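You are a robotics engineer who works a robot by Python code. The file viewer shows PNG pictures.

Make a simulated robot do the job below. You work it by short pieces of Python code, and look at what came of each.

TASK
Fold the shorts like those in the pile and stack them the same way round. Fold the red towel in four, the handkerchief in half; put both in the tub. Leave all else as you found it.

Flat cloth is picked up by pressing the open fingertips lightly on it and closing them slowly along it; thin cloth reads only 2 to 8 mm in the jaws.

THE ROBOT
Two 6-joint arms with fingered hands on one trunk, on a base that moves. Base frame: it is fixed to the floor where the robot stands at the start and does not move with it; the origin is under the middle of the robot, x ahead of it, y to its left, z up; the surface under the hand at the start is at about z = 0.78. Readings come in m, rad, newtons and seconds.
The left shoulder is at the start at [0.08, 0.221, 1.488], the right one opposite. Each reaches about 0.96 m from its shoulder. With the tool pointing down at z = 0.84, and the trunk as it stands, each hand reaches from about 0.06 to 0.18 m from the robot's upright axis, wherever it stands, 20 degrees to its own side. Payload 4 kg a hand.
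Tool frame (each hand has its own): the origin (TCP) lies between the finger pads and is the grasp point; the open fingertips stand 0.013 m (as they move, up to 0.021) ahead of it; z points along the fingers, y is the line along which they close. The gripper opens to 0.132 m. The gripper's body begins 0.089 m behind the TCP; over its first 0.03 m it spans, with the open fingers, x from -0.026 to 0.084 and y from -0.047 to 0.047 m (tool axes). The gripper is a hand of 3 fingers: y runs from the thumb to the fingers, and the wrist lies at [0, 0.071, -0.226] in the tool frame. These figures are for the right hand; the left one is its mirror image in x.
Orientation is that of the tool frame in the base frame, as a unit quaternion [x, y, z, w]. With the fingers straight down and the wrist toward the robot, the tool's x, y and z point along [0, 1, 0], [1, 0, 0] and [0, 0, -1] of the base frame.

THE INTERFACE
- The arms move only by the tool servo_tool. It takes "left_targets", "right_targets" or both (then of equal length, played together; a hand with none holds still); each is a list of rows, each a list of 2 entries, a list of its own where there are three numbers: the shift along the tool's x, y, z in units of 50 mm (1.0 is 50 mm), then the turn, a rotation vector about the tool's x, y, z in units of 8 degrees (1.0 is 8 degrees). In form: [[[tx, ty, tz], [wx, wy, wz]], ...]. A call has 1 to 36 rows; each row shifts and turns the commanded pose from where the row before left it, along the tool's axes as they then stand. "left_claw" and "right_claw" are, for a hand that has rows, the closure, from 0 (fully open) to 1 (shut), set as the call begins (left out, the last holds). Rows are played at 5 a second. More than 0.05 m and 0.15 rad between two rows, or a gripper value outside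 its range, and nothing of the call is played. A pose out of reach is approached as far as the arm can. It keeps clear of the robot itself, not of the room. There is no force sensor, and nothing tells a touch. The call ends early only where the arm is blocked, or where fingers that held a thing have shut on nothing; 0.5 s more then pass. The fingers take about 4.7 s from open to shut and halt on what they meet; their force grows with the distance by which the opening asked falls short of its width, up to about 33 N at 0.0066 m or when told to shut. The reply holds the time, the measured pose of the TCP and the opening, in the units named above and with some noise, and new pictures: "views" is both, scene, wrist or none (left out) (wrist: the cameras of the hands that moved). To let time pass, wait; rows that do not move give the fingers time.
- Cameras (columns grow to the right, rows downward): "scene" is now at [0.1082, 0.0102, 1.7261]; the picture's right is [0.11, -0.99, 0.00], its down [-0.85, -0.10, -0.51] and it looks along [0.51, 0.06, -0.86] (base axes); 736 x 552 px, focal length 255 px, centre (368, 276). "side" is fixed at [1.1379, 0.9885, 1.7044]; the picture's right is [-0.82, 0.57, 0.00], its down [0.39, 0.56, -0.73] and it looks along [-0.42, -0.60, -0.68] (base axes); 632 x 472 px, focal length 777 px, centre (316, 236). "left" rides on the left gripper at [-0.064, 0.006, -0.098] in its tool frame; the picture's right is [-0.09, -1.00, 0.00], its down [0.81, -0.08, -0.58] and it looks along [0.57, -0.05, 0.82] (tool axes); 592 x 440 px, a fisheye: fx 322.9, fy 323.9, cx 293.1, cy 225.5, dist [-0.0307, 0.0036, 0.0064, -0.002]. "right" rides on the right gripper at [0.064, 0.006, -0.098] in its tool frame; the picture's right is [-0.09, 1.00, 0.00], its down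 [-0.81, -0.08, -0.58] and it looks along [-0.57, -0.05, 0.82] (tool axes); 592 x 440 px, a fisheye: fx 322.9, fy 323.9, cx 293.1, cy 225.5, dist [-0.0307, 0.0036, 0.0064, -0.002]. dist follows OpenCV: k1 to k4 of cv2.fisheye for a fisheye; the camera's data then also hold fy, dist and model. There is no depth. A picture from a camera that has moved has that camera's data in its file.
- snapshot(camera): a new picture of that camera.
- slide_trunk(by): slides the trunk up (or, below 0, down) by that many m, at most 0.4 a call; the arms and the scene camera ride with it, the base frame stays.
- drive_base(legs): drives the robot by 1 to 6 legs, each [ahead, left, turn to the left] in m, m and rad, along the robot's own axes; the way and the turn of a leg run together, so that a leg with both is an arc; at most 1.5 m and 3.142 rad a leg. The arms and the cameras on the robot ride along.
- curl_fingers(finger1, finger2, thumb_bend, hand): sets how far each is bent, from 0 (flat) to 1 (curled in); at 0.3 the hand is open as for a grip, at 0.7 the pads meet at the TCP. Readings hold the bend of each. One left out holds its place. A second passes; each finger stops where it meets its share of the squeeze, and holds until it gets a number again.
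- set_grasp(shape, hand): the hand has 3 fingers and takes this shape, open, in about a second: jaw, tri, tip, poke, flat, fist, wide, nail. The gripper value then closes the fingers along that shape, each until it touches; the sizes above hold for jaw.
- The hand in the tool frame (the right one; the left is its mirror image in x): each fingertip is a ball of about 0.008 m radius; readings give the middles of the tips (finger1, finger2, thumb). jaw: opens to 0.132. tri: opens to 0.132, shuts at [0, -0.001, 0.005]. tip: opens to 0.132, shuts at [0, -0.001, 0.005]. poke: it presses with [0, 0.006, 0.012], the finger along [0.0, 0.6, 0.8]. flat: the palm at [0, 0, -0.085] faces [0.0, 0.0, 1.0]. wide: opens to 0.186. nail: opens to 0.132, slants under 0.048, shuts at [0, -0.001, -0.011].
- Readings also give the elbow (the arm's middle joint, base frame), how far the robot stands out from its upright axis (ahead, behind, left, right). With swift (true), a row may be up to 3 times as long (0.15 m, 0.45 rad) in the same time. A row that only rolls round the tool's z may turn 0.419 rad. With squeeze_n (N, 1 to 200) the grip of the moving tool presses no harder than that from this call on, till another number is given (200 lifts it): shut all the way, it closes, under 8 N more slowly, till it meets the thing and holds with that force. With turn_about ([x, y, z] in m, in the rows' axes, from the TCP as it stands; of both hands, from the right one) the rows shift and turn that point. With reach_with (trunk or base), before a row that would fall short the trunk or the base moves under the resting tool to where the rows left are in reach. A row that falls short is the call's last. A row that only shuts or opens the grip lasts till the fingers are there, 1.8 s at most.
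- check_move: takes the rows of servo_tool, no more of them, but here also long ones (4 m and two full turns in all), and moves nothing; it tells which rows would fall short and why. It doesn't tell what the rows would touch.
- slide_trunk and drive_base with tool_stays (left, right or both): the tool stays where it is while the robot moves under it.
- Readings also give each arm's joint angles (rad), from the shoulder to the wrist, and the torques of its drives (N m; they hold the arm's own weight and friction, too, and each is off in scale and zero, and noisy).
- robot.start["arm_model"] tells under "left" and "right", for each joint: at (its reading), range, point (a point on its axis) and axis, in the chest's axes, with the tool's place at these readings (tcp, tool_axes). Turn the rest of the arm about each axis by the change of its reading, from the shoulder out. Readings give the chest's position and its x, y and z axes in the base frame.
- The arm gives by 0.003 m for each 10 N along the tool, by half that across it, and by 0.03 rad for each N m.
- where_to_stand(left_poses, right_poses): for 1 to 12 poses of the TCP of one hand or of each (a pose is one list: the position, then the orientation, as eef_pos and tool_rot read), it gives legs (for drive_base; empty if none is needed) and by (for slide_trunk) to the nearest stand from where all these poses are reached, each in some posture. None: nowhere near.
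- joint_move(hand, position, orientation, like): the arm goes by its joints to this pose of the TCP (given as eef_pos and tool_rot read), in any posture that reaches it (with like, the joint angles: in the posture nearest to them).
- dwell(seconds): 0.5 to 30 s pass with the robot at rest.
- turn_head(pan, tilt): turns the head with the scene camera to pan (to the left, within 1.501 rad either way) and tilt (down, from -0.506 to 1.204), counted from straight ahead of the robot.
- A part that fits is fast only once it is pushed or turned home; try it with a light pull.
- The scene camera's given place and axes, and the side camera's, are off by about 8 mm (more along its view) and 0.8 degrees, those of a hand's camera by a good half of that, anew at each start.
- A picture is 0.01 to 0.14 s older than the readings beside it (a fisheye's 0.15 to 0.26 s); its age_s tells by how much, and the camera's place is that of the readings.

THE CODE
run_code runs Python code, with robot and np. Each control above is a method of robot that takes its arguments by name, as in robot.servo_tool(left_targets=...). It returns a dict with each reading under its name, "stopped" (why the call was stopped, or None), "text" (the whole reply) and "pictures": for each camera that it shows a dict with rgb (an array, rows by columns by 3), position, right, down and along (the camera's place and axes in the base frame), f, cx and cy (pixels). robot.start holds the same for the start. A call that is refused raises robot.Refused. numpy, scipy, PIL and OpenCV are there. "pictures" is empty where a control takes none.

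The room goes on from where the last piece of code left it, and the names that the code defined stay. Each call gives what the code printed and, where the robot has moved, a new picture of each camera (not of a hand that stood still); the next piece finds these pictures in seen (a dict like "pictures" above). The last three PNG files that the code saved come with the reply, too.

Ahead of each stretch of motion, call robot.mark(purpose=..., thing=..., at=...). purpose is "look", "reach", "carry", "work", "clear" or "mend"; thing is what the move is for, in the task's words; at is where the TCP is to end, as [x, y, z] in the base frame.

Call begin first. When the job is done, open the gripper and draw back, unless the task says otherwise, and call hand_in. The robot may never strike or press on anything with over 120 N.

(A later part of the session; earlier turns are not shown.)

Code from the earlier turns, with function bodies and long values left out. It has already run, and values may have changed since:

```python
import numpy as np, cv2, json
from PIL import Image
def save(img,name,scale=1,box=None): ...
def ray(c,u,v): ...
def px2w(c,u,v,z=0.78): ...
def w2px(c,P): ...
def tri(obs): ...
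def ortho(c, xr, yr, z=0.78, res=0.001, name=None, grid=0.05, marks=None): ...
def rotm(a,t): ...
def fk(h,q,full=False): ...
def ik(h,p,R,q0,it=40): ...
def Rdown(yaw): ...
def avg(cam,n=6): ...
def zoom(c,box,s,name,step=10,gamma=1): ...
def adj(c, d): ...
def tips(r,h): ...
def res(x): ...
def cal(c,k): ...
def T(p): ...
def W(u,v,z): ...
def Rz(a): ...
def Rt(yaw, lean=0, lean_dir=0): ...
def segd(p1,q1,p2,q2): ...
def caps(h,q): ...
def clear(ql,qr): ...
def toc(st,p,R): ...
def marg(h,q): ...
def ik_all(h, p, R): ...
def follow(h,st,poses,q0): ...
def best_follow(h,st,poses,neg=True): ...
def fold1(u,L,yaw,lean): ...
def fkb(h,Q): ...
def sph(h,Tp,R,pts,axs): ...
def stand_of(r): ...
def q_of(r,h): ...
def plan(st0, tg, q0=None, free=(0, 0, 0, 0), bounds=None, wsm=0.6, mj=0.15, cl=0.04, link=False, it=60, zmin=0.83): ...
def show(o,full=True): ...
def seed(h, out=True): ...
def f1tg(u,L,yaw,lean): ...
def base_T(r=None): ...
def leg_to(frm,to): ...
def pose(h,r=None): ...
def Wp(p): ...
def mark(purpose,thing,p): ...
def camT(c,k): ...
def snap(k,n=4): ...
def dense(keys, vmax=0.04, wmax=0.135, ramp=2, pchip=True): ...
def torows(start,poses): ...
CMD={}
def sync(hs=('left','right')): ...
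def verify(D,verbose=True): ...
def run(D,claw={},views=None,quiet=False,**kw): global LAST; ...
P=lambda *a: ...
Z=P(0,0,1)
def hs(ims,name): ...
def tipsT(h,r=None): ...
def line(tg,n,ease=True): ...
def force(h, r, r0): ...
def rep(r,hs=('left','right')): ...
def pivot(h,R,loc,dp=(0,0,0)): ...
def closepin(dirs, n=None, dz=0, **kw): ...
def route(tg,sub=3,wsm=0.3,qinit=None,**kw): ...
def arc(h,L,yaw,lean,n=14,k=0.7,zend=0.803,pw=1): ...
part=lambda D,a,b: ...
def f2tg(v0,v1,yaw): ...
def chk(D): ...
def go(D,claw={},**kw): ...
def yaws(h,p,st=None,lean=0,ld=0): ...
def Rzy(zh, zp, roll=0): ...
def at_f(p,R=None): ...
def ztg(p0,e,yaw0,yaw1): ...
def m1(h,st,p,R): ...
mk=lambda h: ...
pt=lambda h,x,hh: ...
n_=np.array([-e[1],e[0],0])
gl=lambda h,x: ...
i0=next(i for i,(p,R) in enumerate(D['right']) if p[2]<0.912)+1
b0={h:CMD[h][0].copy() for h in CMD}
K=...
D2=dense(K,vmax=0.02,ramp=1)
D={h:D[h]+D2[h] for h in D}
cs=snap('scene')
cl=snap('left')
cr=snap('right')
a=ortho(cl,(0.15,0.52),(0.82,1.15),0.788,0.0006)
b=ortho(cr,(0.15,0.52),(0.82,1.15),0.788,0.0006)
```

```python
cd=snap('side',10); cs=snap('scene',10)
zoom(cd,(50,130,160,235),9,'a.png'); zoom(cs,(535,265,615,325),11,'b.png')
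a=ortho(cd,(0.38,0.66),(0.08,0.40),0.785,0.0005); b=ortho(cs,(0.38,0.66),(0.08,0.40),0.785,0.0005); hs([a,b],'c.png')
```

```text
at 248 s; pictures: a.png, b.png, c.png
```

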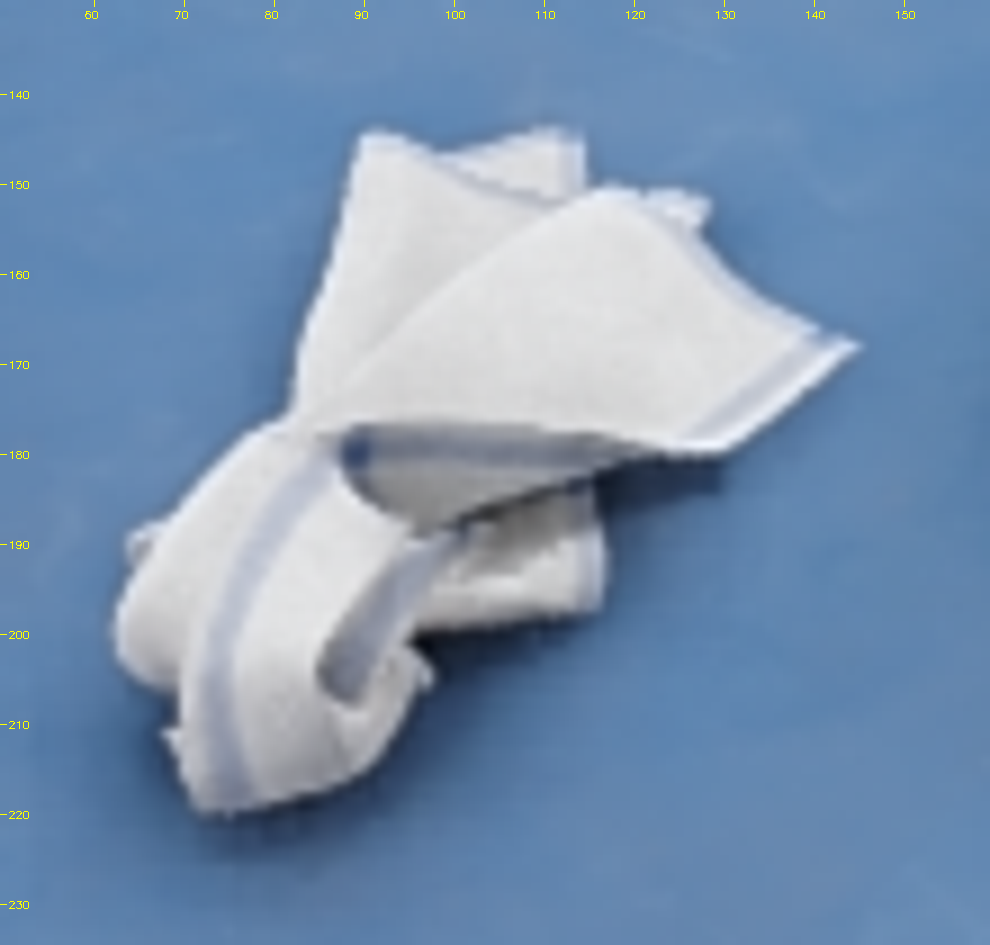

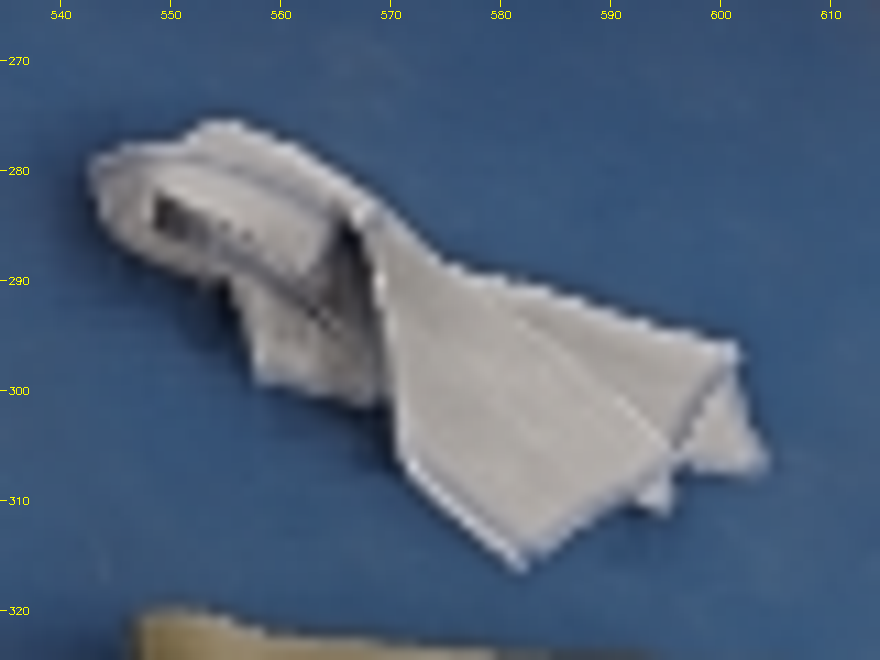

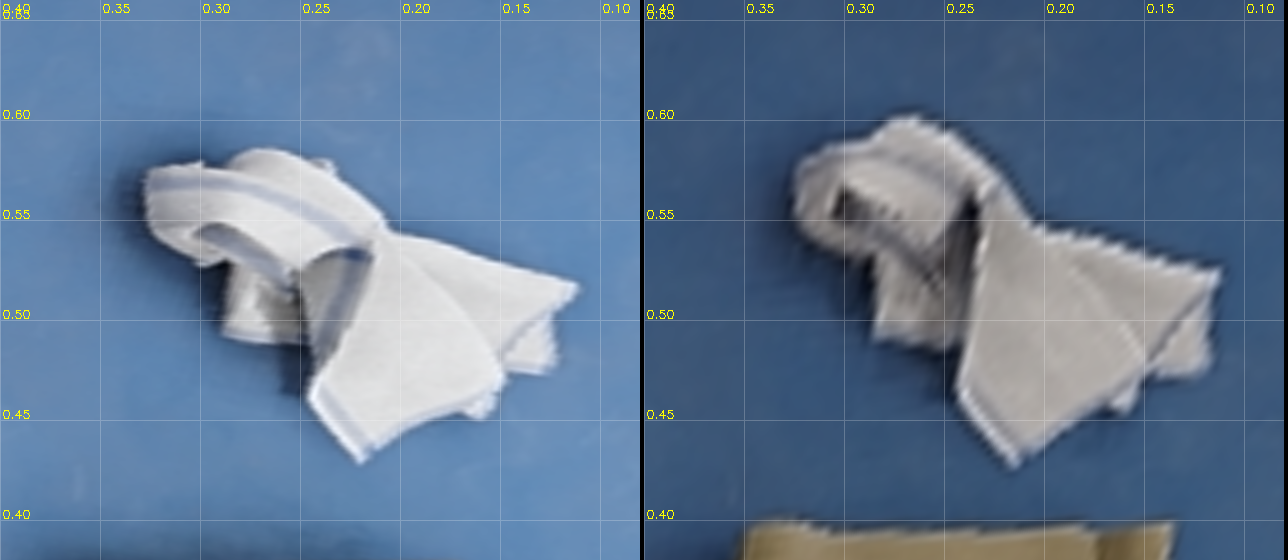

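```python
print(tri([(cd,145,168),(cs,582,316.5)]),tri([(cd,130,179.5),(cs,571,307)]),tri([(cd,116,150.5),(cs,595.5,306)]),tri([(cd,90,144.5),(cs,602,296)]),tri([(cd,113,144),(cs,604.5,307)]),tri([(cd,128.5,152),(cs,595,311.5)]),tri([(cd,87,177),(cs,567,283.5)]))
print(m1('right',[-0.12,0.58,0,-0.027],P(0.456,0.214,0.794),Rt(-100)))
mark('reach','handkerchief',P(0.456,0.214,0.795))
LAST=robot.drive_base(legs=[leg_to(base_T(),[base_T()[0],base_T()[1]-0.376,0])]); rep(LAST); sync()
cs=snap('scene',8); ortho(cs,(0.38,0.66),(0.08,0.40),0.785,0.0004,'c.png')
```

```text
(array([0.4283, 0.2108, 0.7789]), [np.float64(0.0012149056347038072), np.float64(0.0012149056347037191)]) (array([0.4611, 0.2459, 0.7858]), [np.float64(0.0009278892331131533), np.float64(0.0009278892331133249)]) (array([0.4727, 0.1562, 0.7915]), [np.float64(0.0004089595042255315), np.float64(0.00040895950422565084)]) (array([0.5185, 0.1185, 0.7915]), [np.float64(0.0016785565733067065), np.float64(0.0016785565733066802)]) (array([0.4757, 0.117 , 0.782 ]), [np.float64(0.0021121177147977155), np.float64(0.002112117714797613)]) (array([0.4505, 0.1628, 0.7877]), [np.float64(0.0008497968979624692), np.float64(0.0008497968979623524)]) (array([0.535 , 0.2715, 0.8322]), [np.float64(0.0027732875757584038), np.float64(0.0027732875757585504)])
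0.49(q4 0.81)
t 250.5 stopped None stand [-0.121  0.58   0.179 -0.027]
  left [0.2208 0.7022 0.8577] z [ 0.   -0.05 -1.  ] y [-0.11  0.99 -0.05] open 0.0323 q [-0.06 -0.34  1.98  0.74 -1.51  1.74] tq [2.23 2.43 6.13 0.97 0.11 0.05]
  right [0.4305 0.7236 0.8577] z [ 0.   -0.06 -1.  ] y [ 0.1  -0.99  0.06] open 0.032 q [-0.57  0.56  0.9   0.61 -1.2   1.89] tq [ 1.29 17.34  7.2   0.22  0.22 -0.11]
at 250 s; pictures: scene, right, left, side, c.png
```

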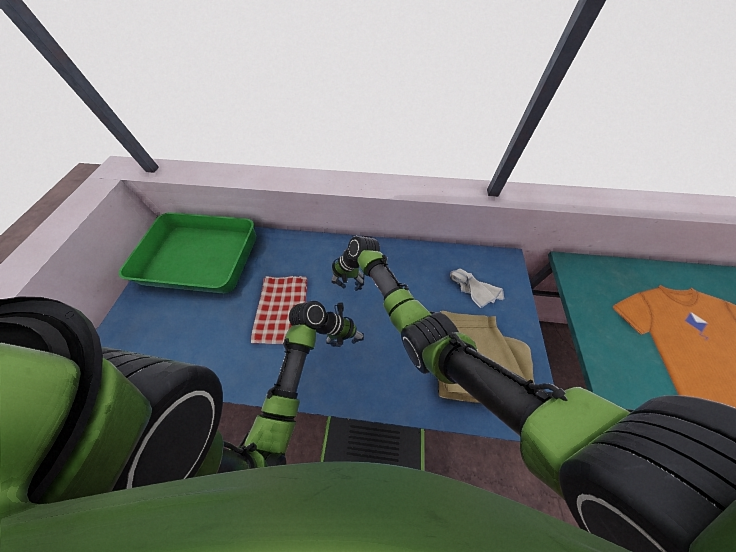

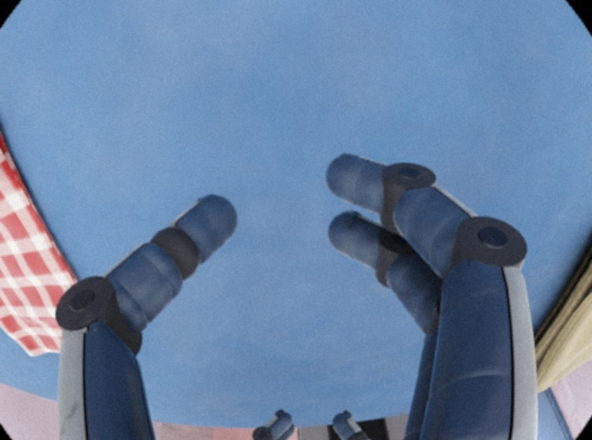

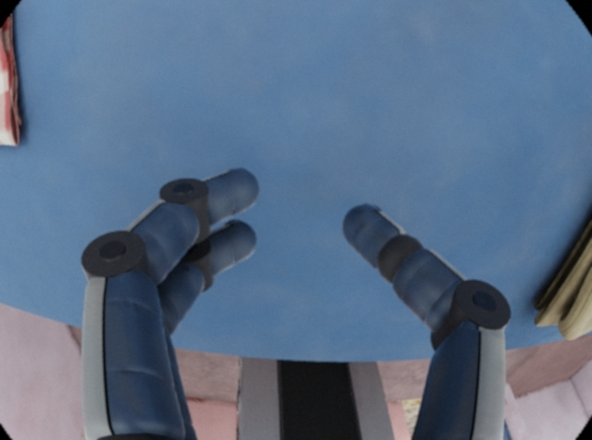

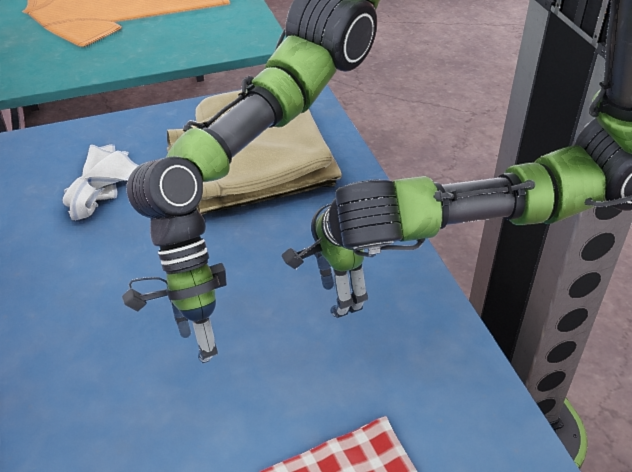

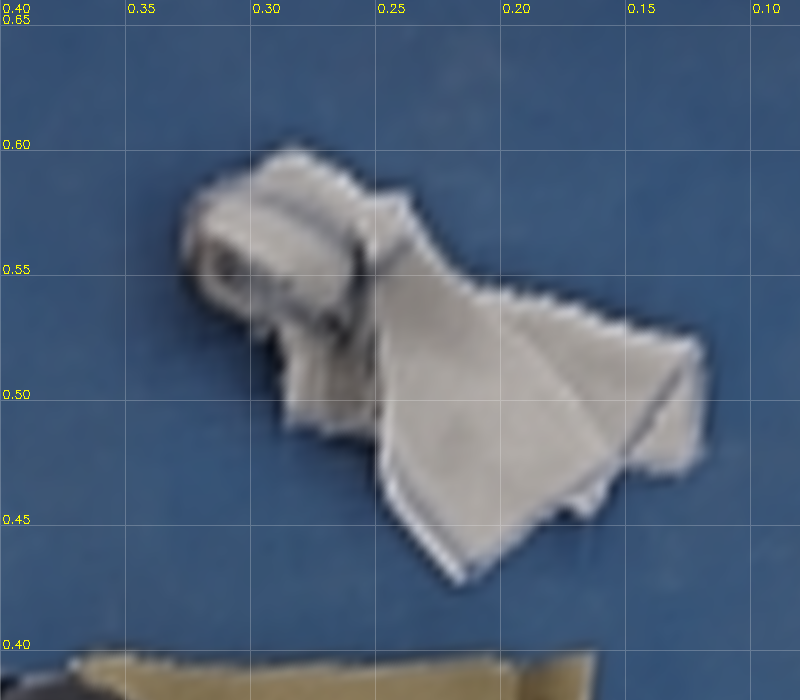

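```python
K={'right':[CMD['right'],(P(0.47,0.48,0.895),Rt(-92)),(P(0.49,0.235,0.89),Rt(-98))]}
D=dense(K,vmax=0.045); go(D)
cr=snap('right',8); cr1=cr; Image.fromarray(cr['rgb'].astype(np.uint8)).resize((1184,880),Image.LANCZOS).save('a.png')
ortho(cr,(0.38,0.66),(0.08,0.40),0.785,0.0004,'c.png')
```

```text
right rows 14 ikerr 0.0001 margin 0.29 max dq 0.10 qend [ 0.35  0.5   1.09  0.69 -1.72  1.42]
clear 0.071 lowest arm z {'left': np.float64(0.935), 'right': np.float64(0.939)}
t 254.3 stopped None stand [-0.121  0.573  0.172 -0.027]
  right [0.4894 0.232  0.8882] z [ 0.    0.01 -1.  ] y [-0.14 -0.99 -0.01] open 0.032 q [ 0.36  0.5   1.08  0.7  -1.72  1.41] tq [-0.3  16.1   8.22  0.42  0.05 -0.09]
    right off mm [-0.6 -3.  -1.8] deg [ 0.4 -0.1 -0.1] tips [ 0.024   0.0049  0.0235  0.0045 -0.0255  0.0036]
at 254 s; pictures: scene, right, left, side, a.png, c.png
```

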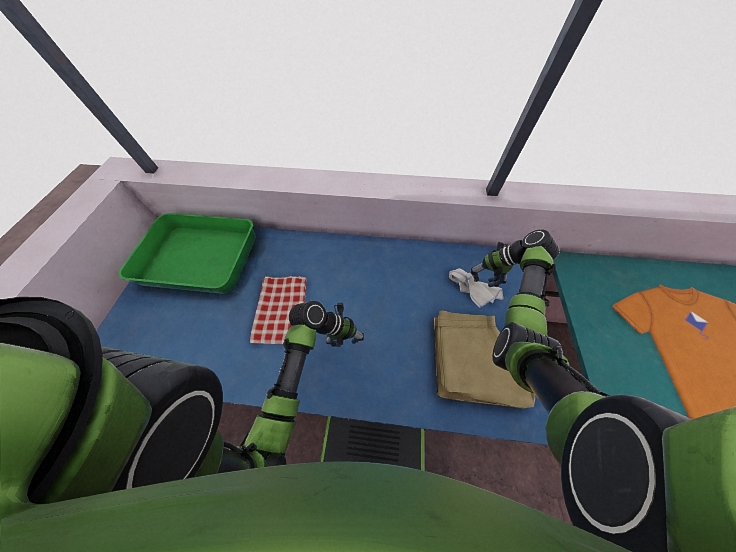

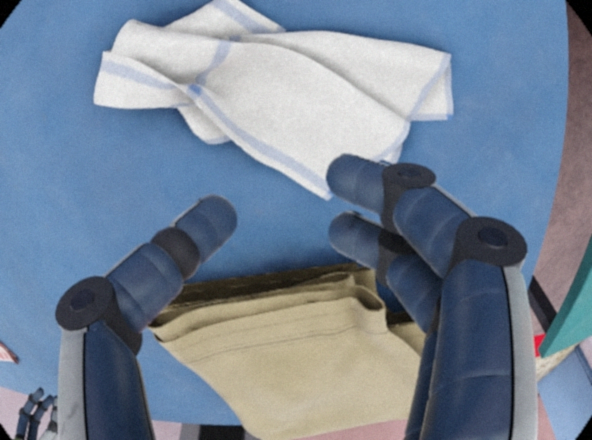

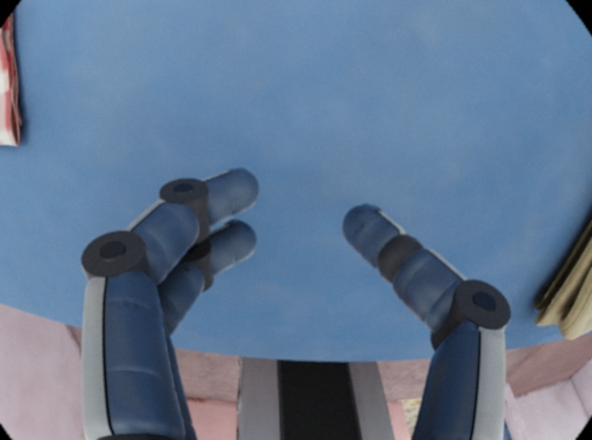

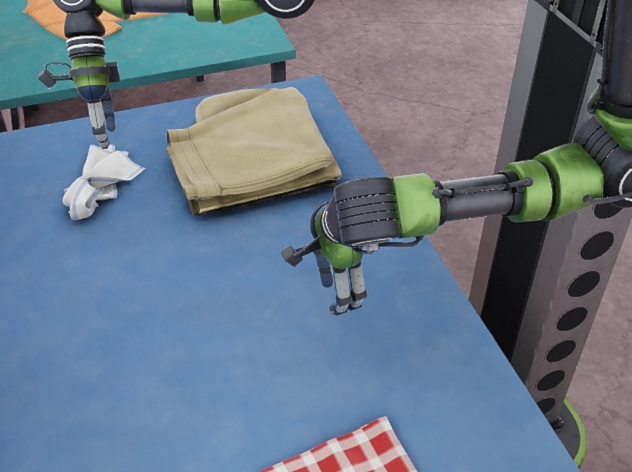

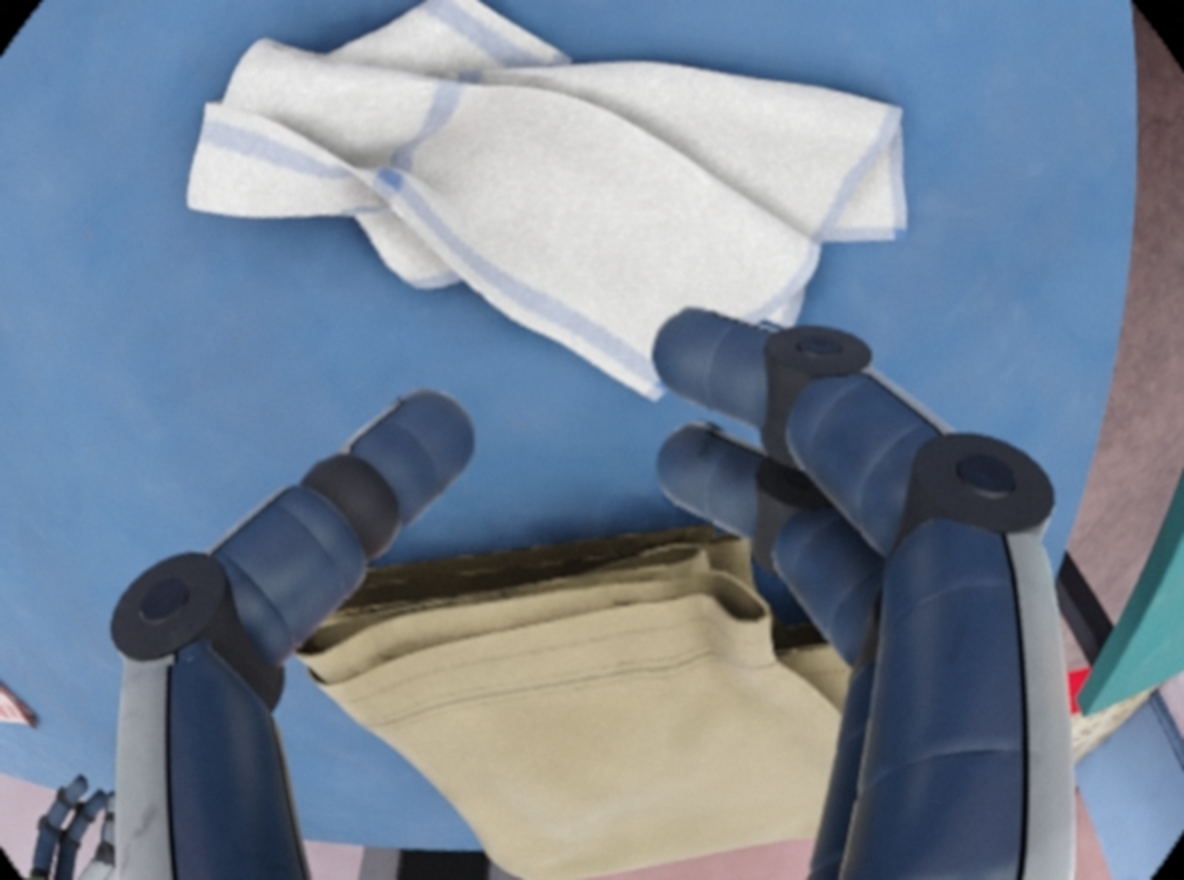

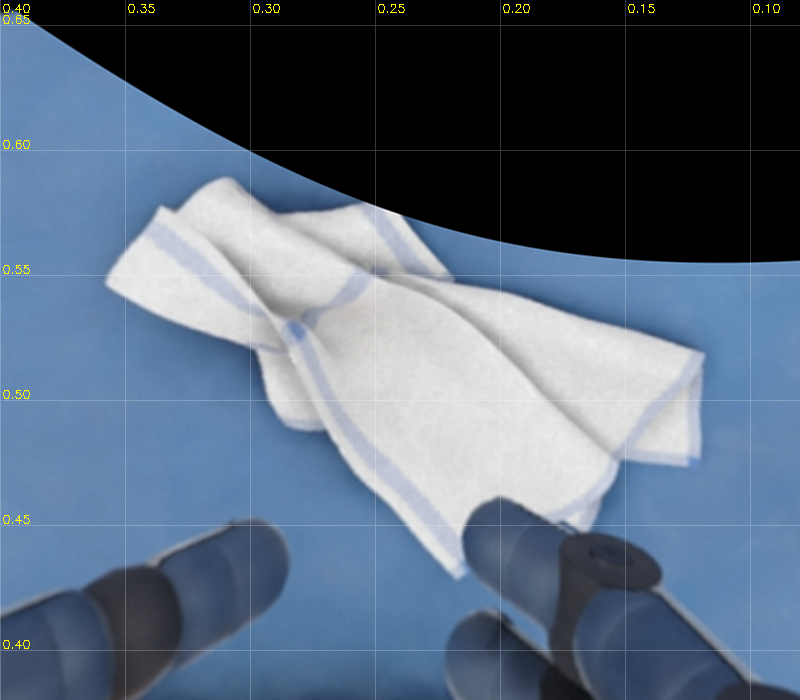

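```python
zoom(cr1,(290,30,470,210),5,'a.png')
print(px2w(cr1,327,200,0.782),px2w(cr1,453,120,0.782),[px2w(cr1,u,v,z).round(3) for u,v,z in ((183,285,0.782),(357,265,0.782),(160,335,0.835),(355,285,0.835))])
tg={'left':[(P(0.447,0.212,0.794),Rt(74,4,-16),(30,12,30)),(P(0.55,0.24,0.95),Rt(74,25,-16),(1,1,1))],
    'right':[(P(0.47,0.02,0.89),Rt(-110),1),(P(0.485,0.125,0.794),Rt(-120),30)]}
q0={'left':np.array([-0.5,0.6,0.6,0.6,-1.2,1.4]),'right':q_of(LAST,'right')}
for fr in ((0,1,1,0),(0,1,1,1)):
    show(plan([-0.12,0.44,-12,-0.027],tg,q0,free=fr,bounds=[[-0.2,-0.12],[0.40,0.6],[-22,0],[-0.1,0.05]],wsm=0.1,mj=0.25))
```

```text
[0.4267 0.2176 0.782 ] [0.4714 0.1187 0.782 ] [array([0.368, 0.362, 0.782]), array([0.358, 0.203, 0.782]), array([0.362, 0.375, 0.835]), array([0.391, 0.209, 0.835])]
cost 0.00 stand [ -0.12    0.4   -12.813  -0.027] clear 0.07
  left err 0.0 margin 0.5
      [0.447 0.212 0.794] [ 0. -0. -0.] [-0.39  0.58  0.65  0.75 -1.05  1.55]
      [0.55 0.24 0.95] [0. 0. 0.] [-0.28  0.46  1.26  0.64 -1.21  1.57]
  right err 0.0 margin 0.42
      [0.47 0.02 0.89] [ 0. -0.  0.] [ 0.15  0.6   0.91  0.7  -1.55  1.52]
      [0.485 0.125 0.794] [0. 0. 0.] [-0.04  0.62  0.58  0.76 -1.08  1.58]
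cost 0.00 stand [ -0.12    0.41  -12.692  -0.063] clear 0.07
  left err 0.0 margin 0.68
      [0.447 0.212 0.794] [ 0. -0. -0.] [-0.4   0.54  0.83  0.7  -1.15  1.67]
      [0.55 0.24 0.95] [0. 0. 0.] [-0.3   0.48  1.33  0.61 -1.28  1.64]
  right err 0.0 margin 0.37
      [0.47 0.02 0.89] [-0. -0.  0.] [ 0.17  0.59  1.03  0.7  -1.64  1.58]
      [0.485 0.125 0.794] [ 0.  0. -0.] [-0.02  0.55  0.82  0.71 -1.21  1.69]
at 254 s; pictures: a.png
```

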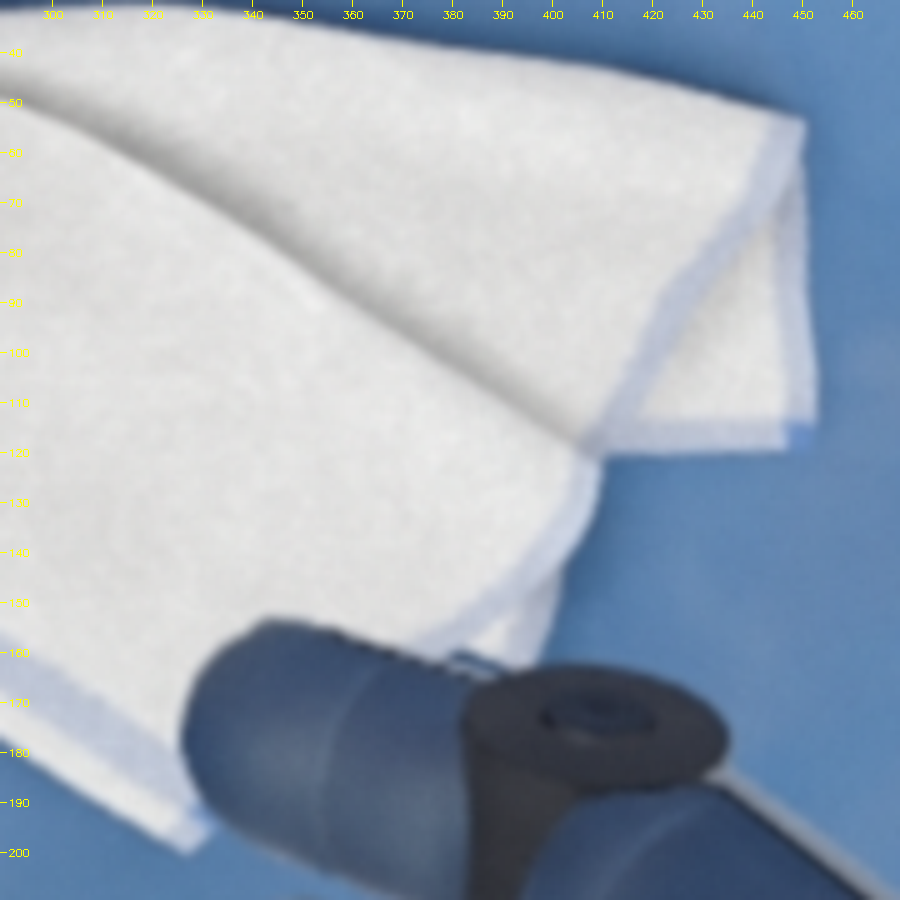

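```python
mark('reach','handkerchief',P(0.447,0.213,0.795))
b=base_T(); s=stand_of(LAST); print(b,s)
LAST=robot.drive_base(legs=[leg_to(b,[b[0],0.412,-13])]); rep(LAST); sync()
RA=Rt(74,2,-16); pA=P(0.4465,0.2135,0.7935)
tg={'left':[(P(0.33,0.38,0.895),Rt(80,3,-16),3),(P(0.43,0.245,0.875),RA,6),(pA+Z*0.035,RA,30)],
    'right':[(P(0.42,-0.04,0.89),Rt(-112),3),(P(0.45,-0.01,0.885),Rt(-114),3),(P(0.465,0.01,0.875),Rt(-115),3)]}
K=route(tg,sub=1); D=dense(K,vmax=0.035); verify(D); print(chk(D))
```

```text
[-0.1249  0.5751  0.0999] [-0.1206  0.5734  0.172  -0.0268]
t 256.3 stopped None stand [ -0.121   0.408 -12.838  -0.027]
  left [0.2399 0.4538 0.8584] z [-0.01 -0.05 -1.  ] y [ 0.12  0.99 -0.05] open 0.0323 q [-0.06 -0.34  1.98  0.74 -1.51  1.74] tq [2.78 1.92 6.13 0.73 0.07 0.12]
  right [ 0.3966 -0.0605  0.8877] z [ 0.    0.01 -1.  ] y [-0.36 -0.93 -0.01] open 0.032 q [ 0.36  0.5   1.09  0.7  -1.72  1.41] tq [-0.08 15.96  8.18  0.43 -0.1  -0.09]
left plan err 0.0 rot dev [0. 0. 0.] end dev [-0. -0. -0.]
right plan err 0.0 rot dev [0. 0. 0.] end dev [ 0.  0. -0.]
left rows 12 ikerr 0.0002 margin 0.47 max dq 0.19 qend [-0.4   0.56  0.8   0.71 -1.17  1.67]
right rows 12 ikerr 0.0001 margin 0.33 max dq 0.04 qend [ 0.19  0.59  0.9   0.7  -1.49  1.54]
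clear 0.112 lowest arm z {'left': np.float64(0.905), 'right': np.float64(0.954)}
True
at 256 s; pictures: scene, right, left, side
```

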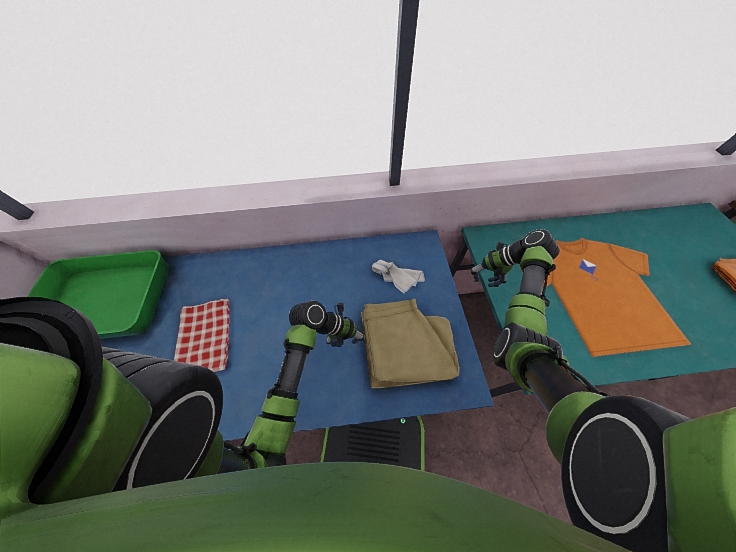

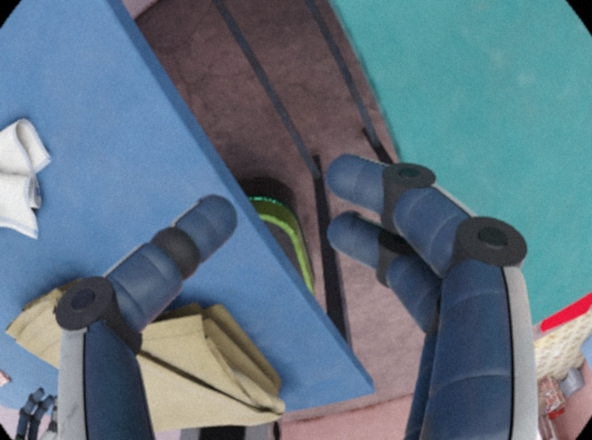

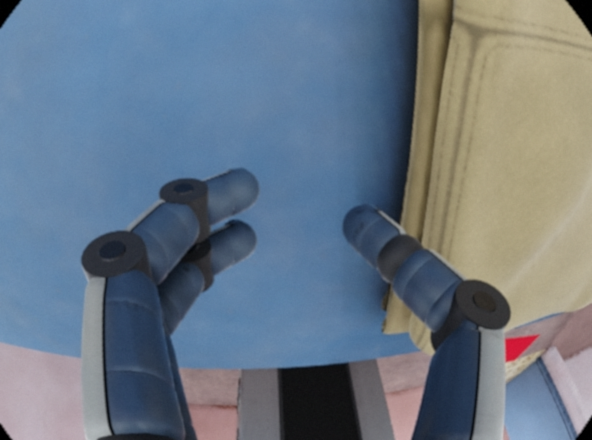

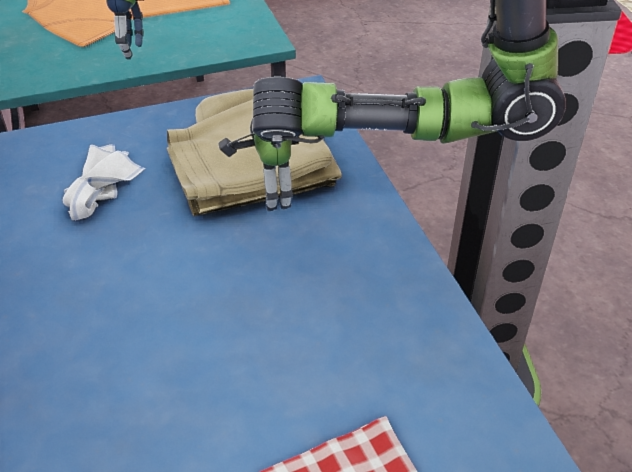

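```python
go(D,{'left':0.805})
cl=snap('left',6); cr=snap('right',6); cs=snap('scene',6)
a=ortho(cl,(0.39,0.53),(0.13,0.29),0.783,0.00025,grid=0.02,marks=list(tipsT('left')))
Image.fromarray(a).save('a.png'); zoom(cr,(0,60,200,260),4,'b.png')
```

```text
left rows 12 ikerr 0.0002 margin 0.47 max dq 0.19 qend [-0.4   0.56  0.8   0.71 -1.17  1.67]
right rows 12 ikerr 0.0001 margin 0.33 max dq 0.04 qend [ 0.19  0.59  0.9   0.7  -1.49  1.54]
clear 0.112 lowest arm z {'left': np.float64(0.905), 'right': np.float64(0.954)}
t 259.9 stopped None stand [ -0.119   0.41  -12.826  -0.027]
  left [0.4462 0.2148 0.8294] z [ 0.04 -0.01 -1.  ] y [0.27 0.96 0.  ] open 0.0257 q [-0.4   0.54  0.84  0.7  -1.17  1.69] tq [ 2.33 23.54  5.92  0.64  0.    0.13]
  right [0.4656 0.0108 0.8749] z [ 0.  0. -1.] y [-0.42 -0.91 -0.  ] open 0.032 q [ 0.19  0.58  0.91  0.7  -1.49  1.53] tq [ 0.71 17.54  7.47  0.37  0.04 -0.12]
    left off mm [-0.3  1.3  0.9] deg [-0.  -0.1  0.2] tips [ 0.0213  0.0045  0.0208  0.0053 -0.0224  0.0045]
    right off mm [ 0.6  0.8 -0.1] deg [0.1 0.1 0.2] tips [ 0.024   0.0049  0.0235  0.0045 -0.0255  0.0036]
at 260 s; pictures: scene, right, left, side, a.png, b.png
```

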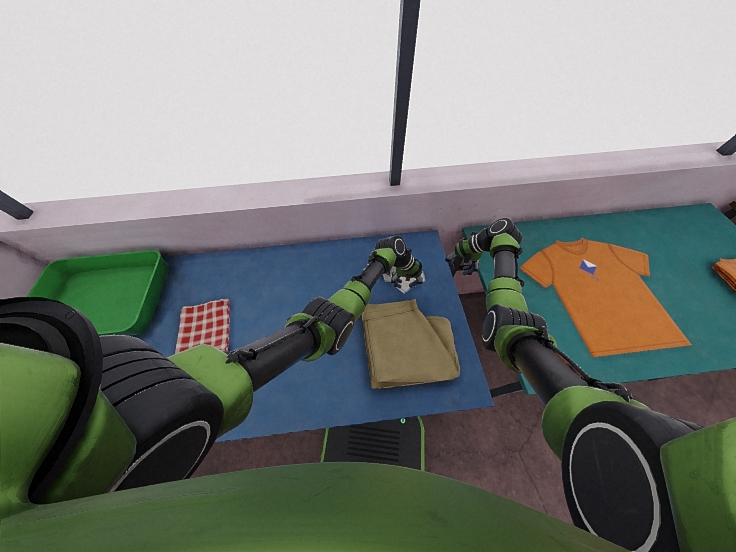

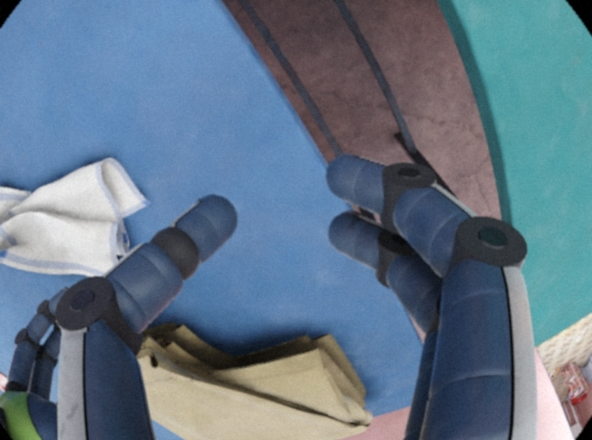

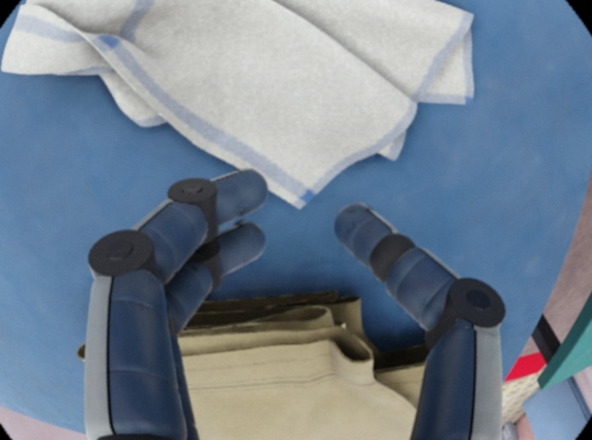

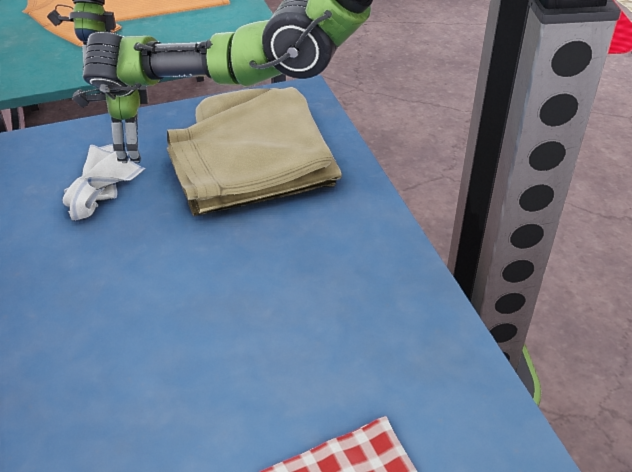

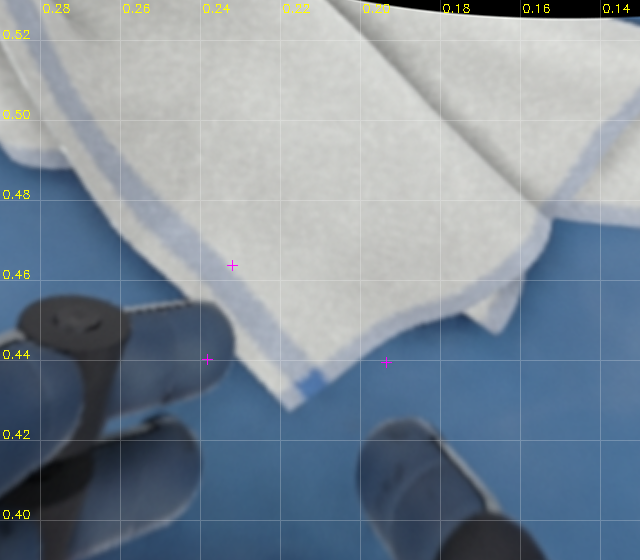

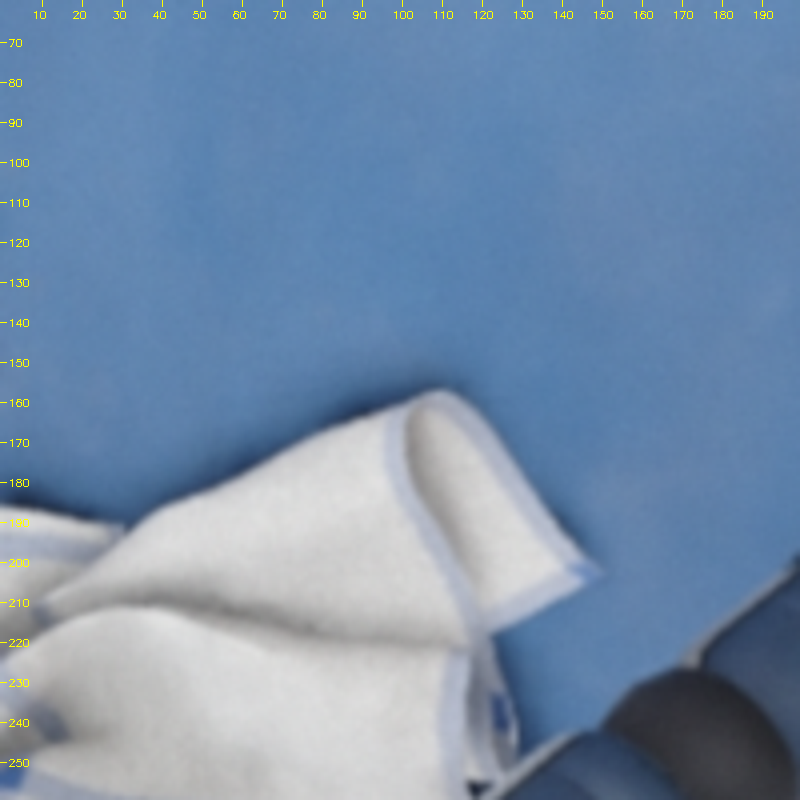

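```python
ref=LAST
RA=Rt(84,1,30); pA=P(0.4525,0.2165,0.7925)
go(line({'left':(pA,RA)},5))
f=force('left',LAST,ref); print(f.round(1),tipsT('left').round(4))
cl=snap('left'); zoom(cl,(200,100,420,300),3,'a.png')
if f[2]>2:
    closepin({'left':0}); print(force('left',LAST,ref).round(1),tipsT('left').round(4))
    cl=snap('left'); zoom(cl,(200,100,420,300),3,'b.png')
```

```text
left rows 5 ikerr 0.0001 margin 0.41 max dq 0.08 qend [-0.4   0.62  0.59  0.73 -0.96  1.73]
clear 0.112 lowest arm z {'left': np.float64(0.871), 'right': np.float64(0.954)}
t 261.1 stopped None stand [ -0.12    0.41  -12.826  -0.027]
  left [0.4527 0.2172 0.7948] z [ 0.02  0.01 -1.  ] y [0.11 0.99 0.01] open 0.0261 q [-0.4   0.6   0.62  0.73 -0.97  1.73] tq [ 3.81 22.75  3.46  0.29  0.16  0.02]
    left off mm [0.2 0.7 2.3] deg [-0.2 -0.  -0.2] tips [ 0.0213  0.0045  0.0208  0.0053 -0.0217  0.0041]
[-1.2 -0.1  5.5] [[0.467  0.2372 0.7906]
 [0.4427 0.2393 0.7895]
 [0.4508 0.1957 0.7906]]
t 264.2 stopped None stand [ -0.119   0.41  -12.826  -0.027]
  left [0.4525 0.2181 0.7925] z [ 0.02  0.01 -1.  ] y [0.11 0.99 0.01] open 0.0 q [-0.4   0.6   0.62  0.73 -0.96  1.72] tq [ 2.11 24.87  5.79  0.61  0.12  0.13]
    left off mm [-0.   1.6  0. ] deg [-0.1 -0.1 -0.2] tips [-0.0087  0.0005 -0.0089  0.0001  0.0059 -0.0034]
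[-0.4  0.2 -0.1] [[0.4638 0.2081 0.7921]
 [0.439  0.2106 0.7921]
 [0.4532 0.2239 0.796 ]]
at 264 s; pictures: scene, left, side, a.png, b.png
```

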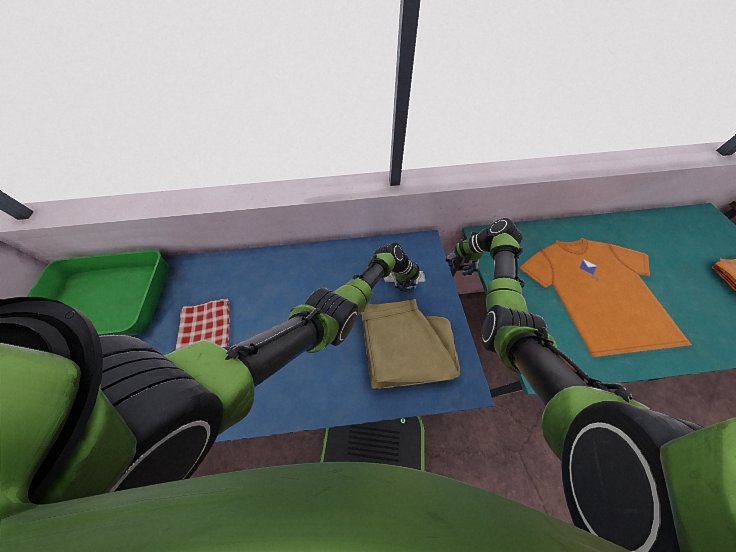

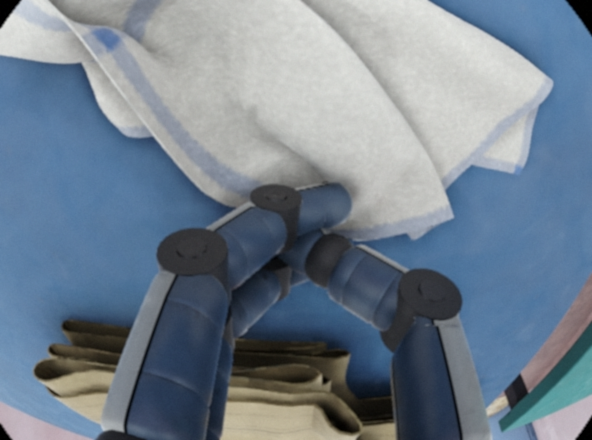

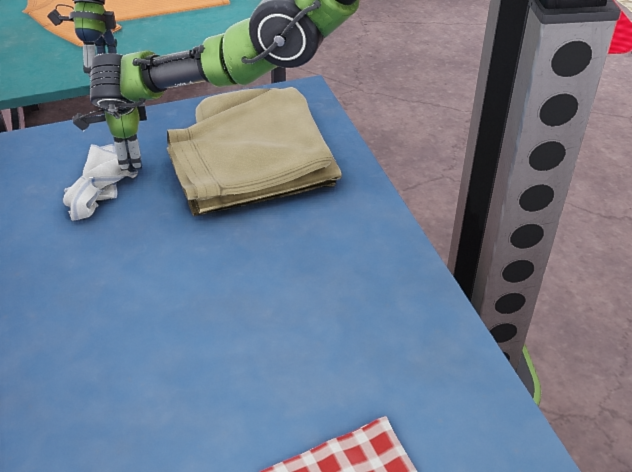

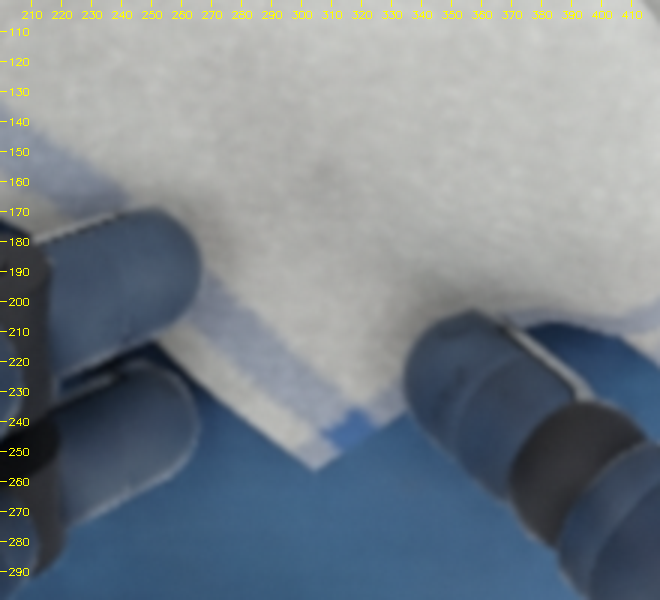

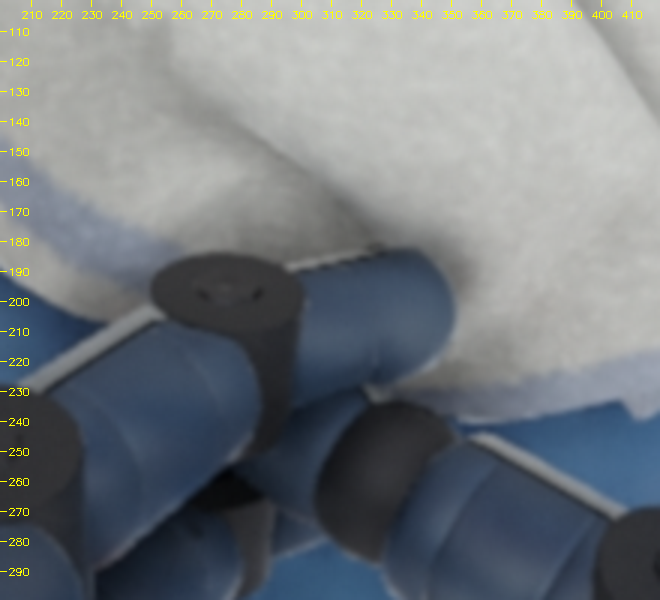

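```python
mark('mend','handkerchief',pA+Z*0.02)
go(line({'left':(pA+Z*0.022,RA)},3))
cl=snap('left',6); cd=snap('side',6); zoom(cl,(170,100,450,330),3,'a.png'); zoom(cd,(60,120,170,230),7,'b.png')
```

```text
left rows 3 ikerr 0.0000 margin 0.49 max dq 0.06 qend [-0.4   0.57  0.75  0.69 -1.04  1.81]
clear 0.114 lowest arm z {'left': np.float64(0.882), 'right': np.float64(0.955)}
t 265.2 stopped None stand [ -0.119   0.41  -12.826  -0.027]
  left [0.4524 0.218  0.8147] z [ 0.02  0.01 -1.  ] y [0.11 0.99 0.01] open 0.0 q [-0.4   0.55  0.78  0.69 -1.05  1.81] tq [ 2.85 24.27  5.98  0.61  0.07  0.11]
    left off mm [-0.1  1.5  0.2] deg [-0.2 -0.  -0.2] tips [-0.0087  0.0005 -0.0089  0.0001  0.0059 -0.0034]
at 265 s; pictures: scene, left, side, a.png, b.png
```

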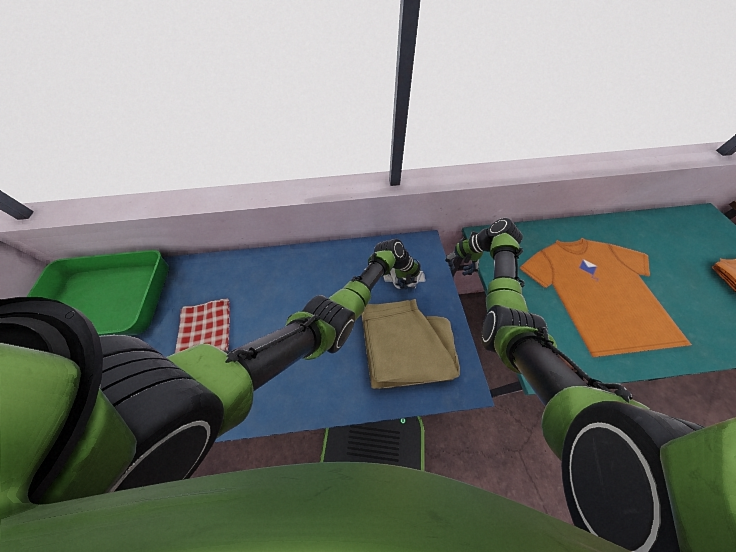

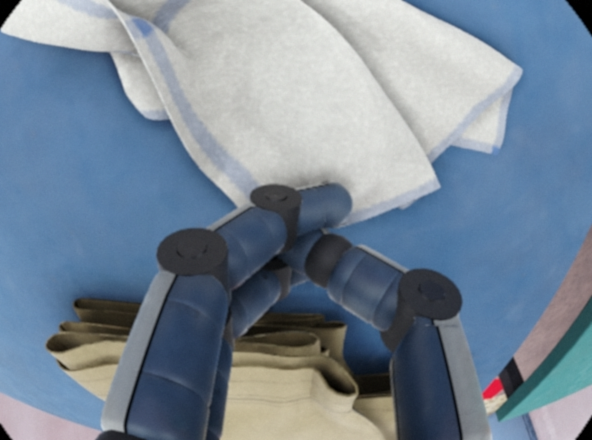

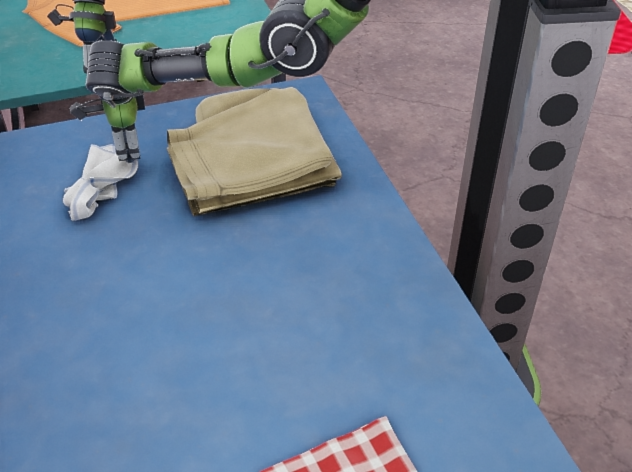

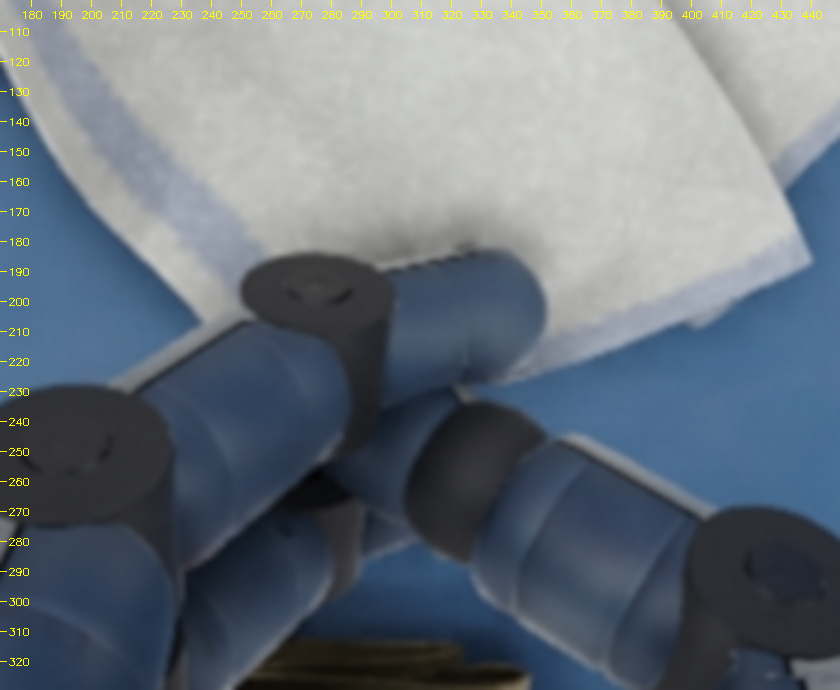

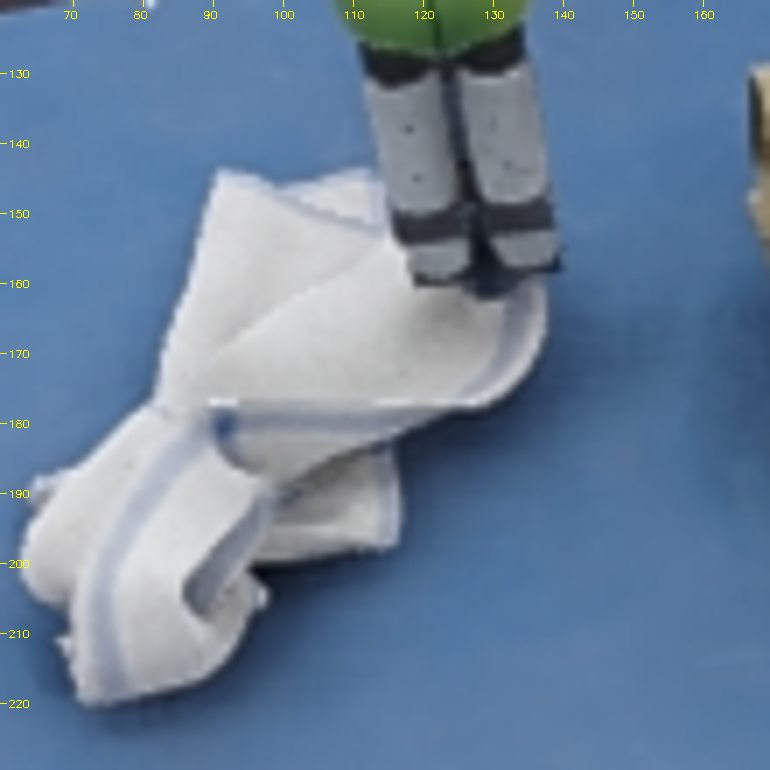

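```python
mark('work','handkerchief',P(0.53,0.225,0.92))
tg={'left':[(P(0.475,0.218,0.87),Rt(82,6,0),4),(P(0.53,0.222,0.925),Rt(80,14,-10),4)]}
K=route(tg,sub=1); D=dense(K,vmax=0.02); go(D)
cl=snap('left',6); cd=snap('side',6); cr=snap('right',6); zoom(cr,(0,60,260,320),3,'a.png'); zoom(cd,(40,70,190,230),5,'b.png')
```

```text
left plan err 0.0 rot dev [0. 0. 0.] end dev [-0.  0. -0.]
left rows 9 ikerr 0.0002 margin 0.76 max dq 0.08 qend [-0.34  0.55  1.09  0.6  -1.2   1.78]
clear 0.108 lowest arm z {'left': np.float64(0.898), 'right': np.float64(0.955)}
t 267.6 stopped None stand [ -0.119   0.41  -12.826  -0.027]
  left [0.5299 0.224  0.9253] z [ 0.24 -0.04 -0.97] y [ 0.17  0.99 -0.  ] open 0.0 q [-0.34  0.54  1.1   0.6  -1.2   1.78] tq [ 2.32 25.66  6.28  0.6   0.31  0.03]
    left off mm [-0.1  2.   0.3] deg [-0.1  0.1  0.2] tips [-0.0051  0.0011 -0.0048  0.      0.0036 -0.0009]
at 268 s; pictures: scene, left, side, a.png, b.png
```

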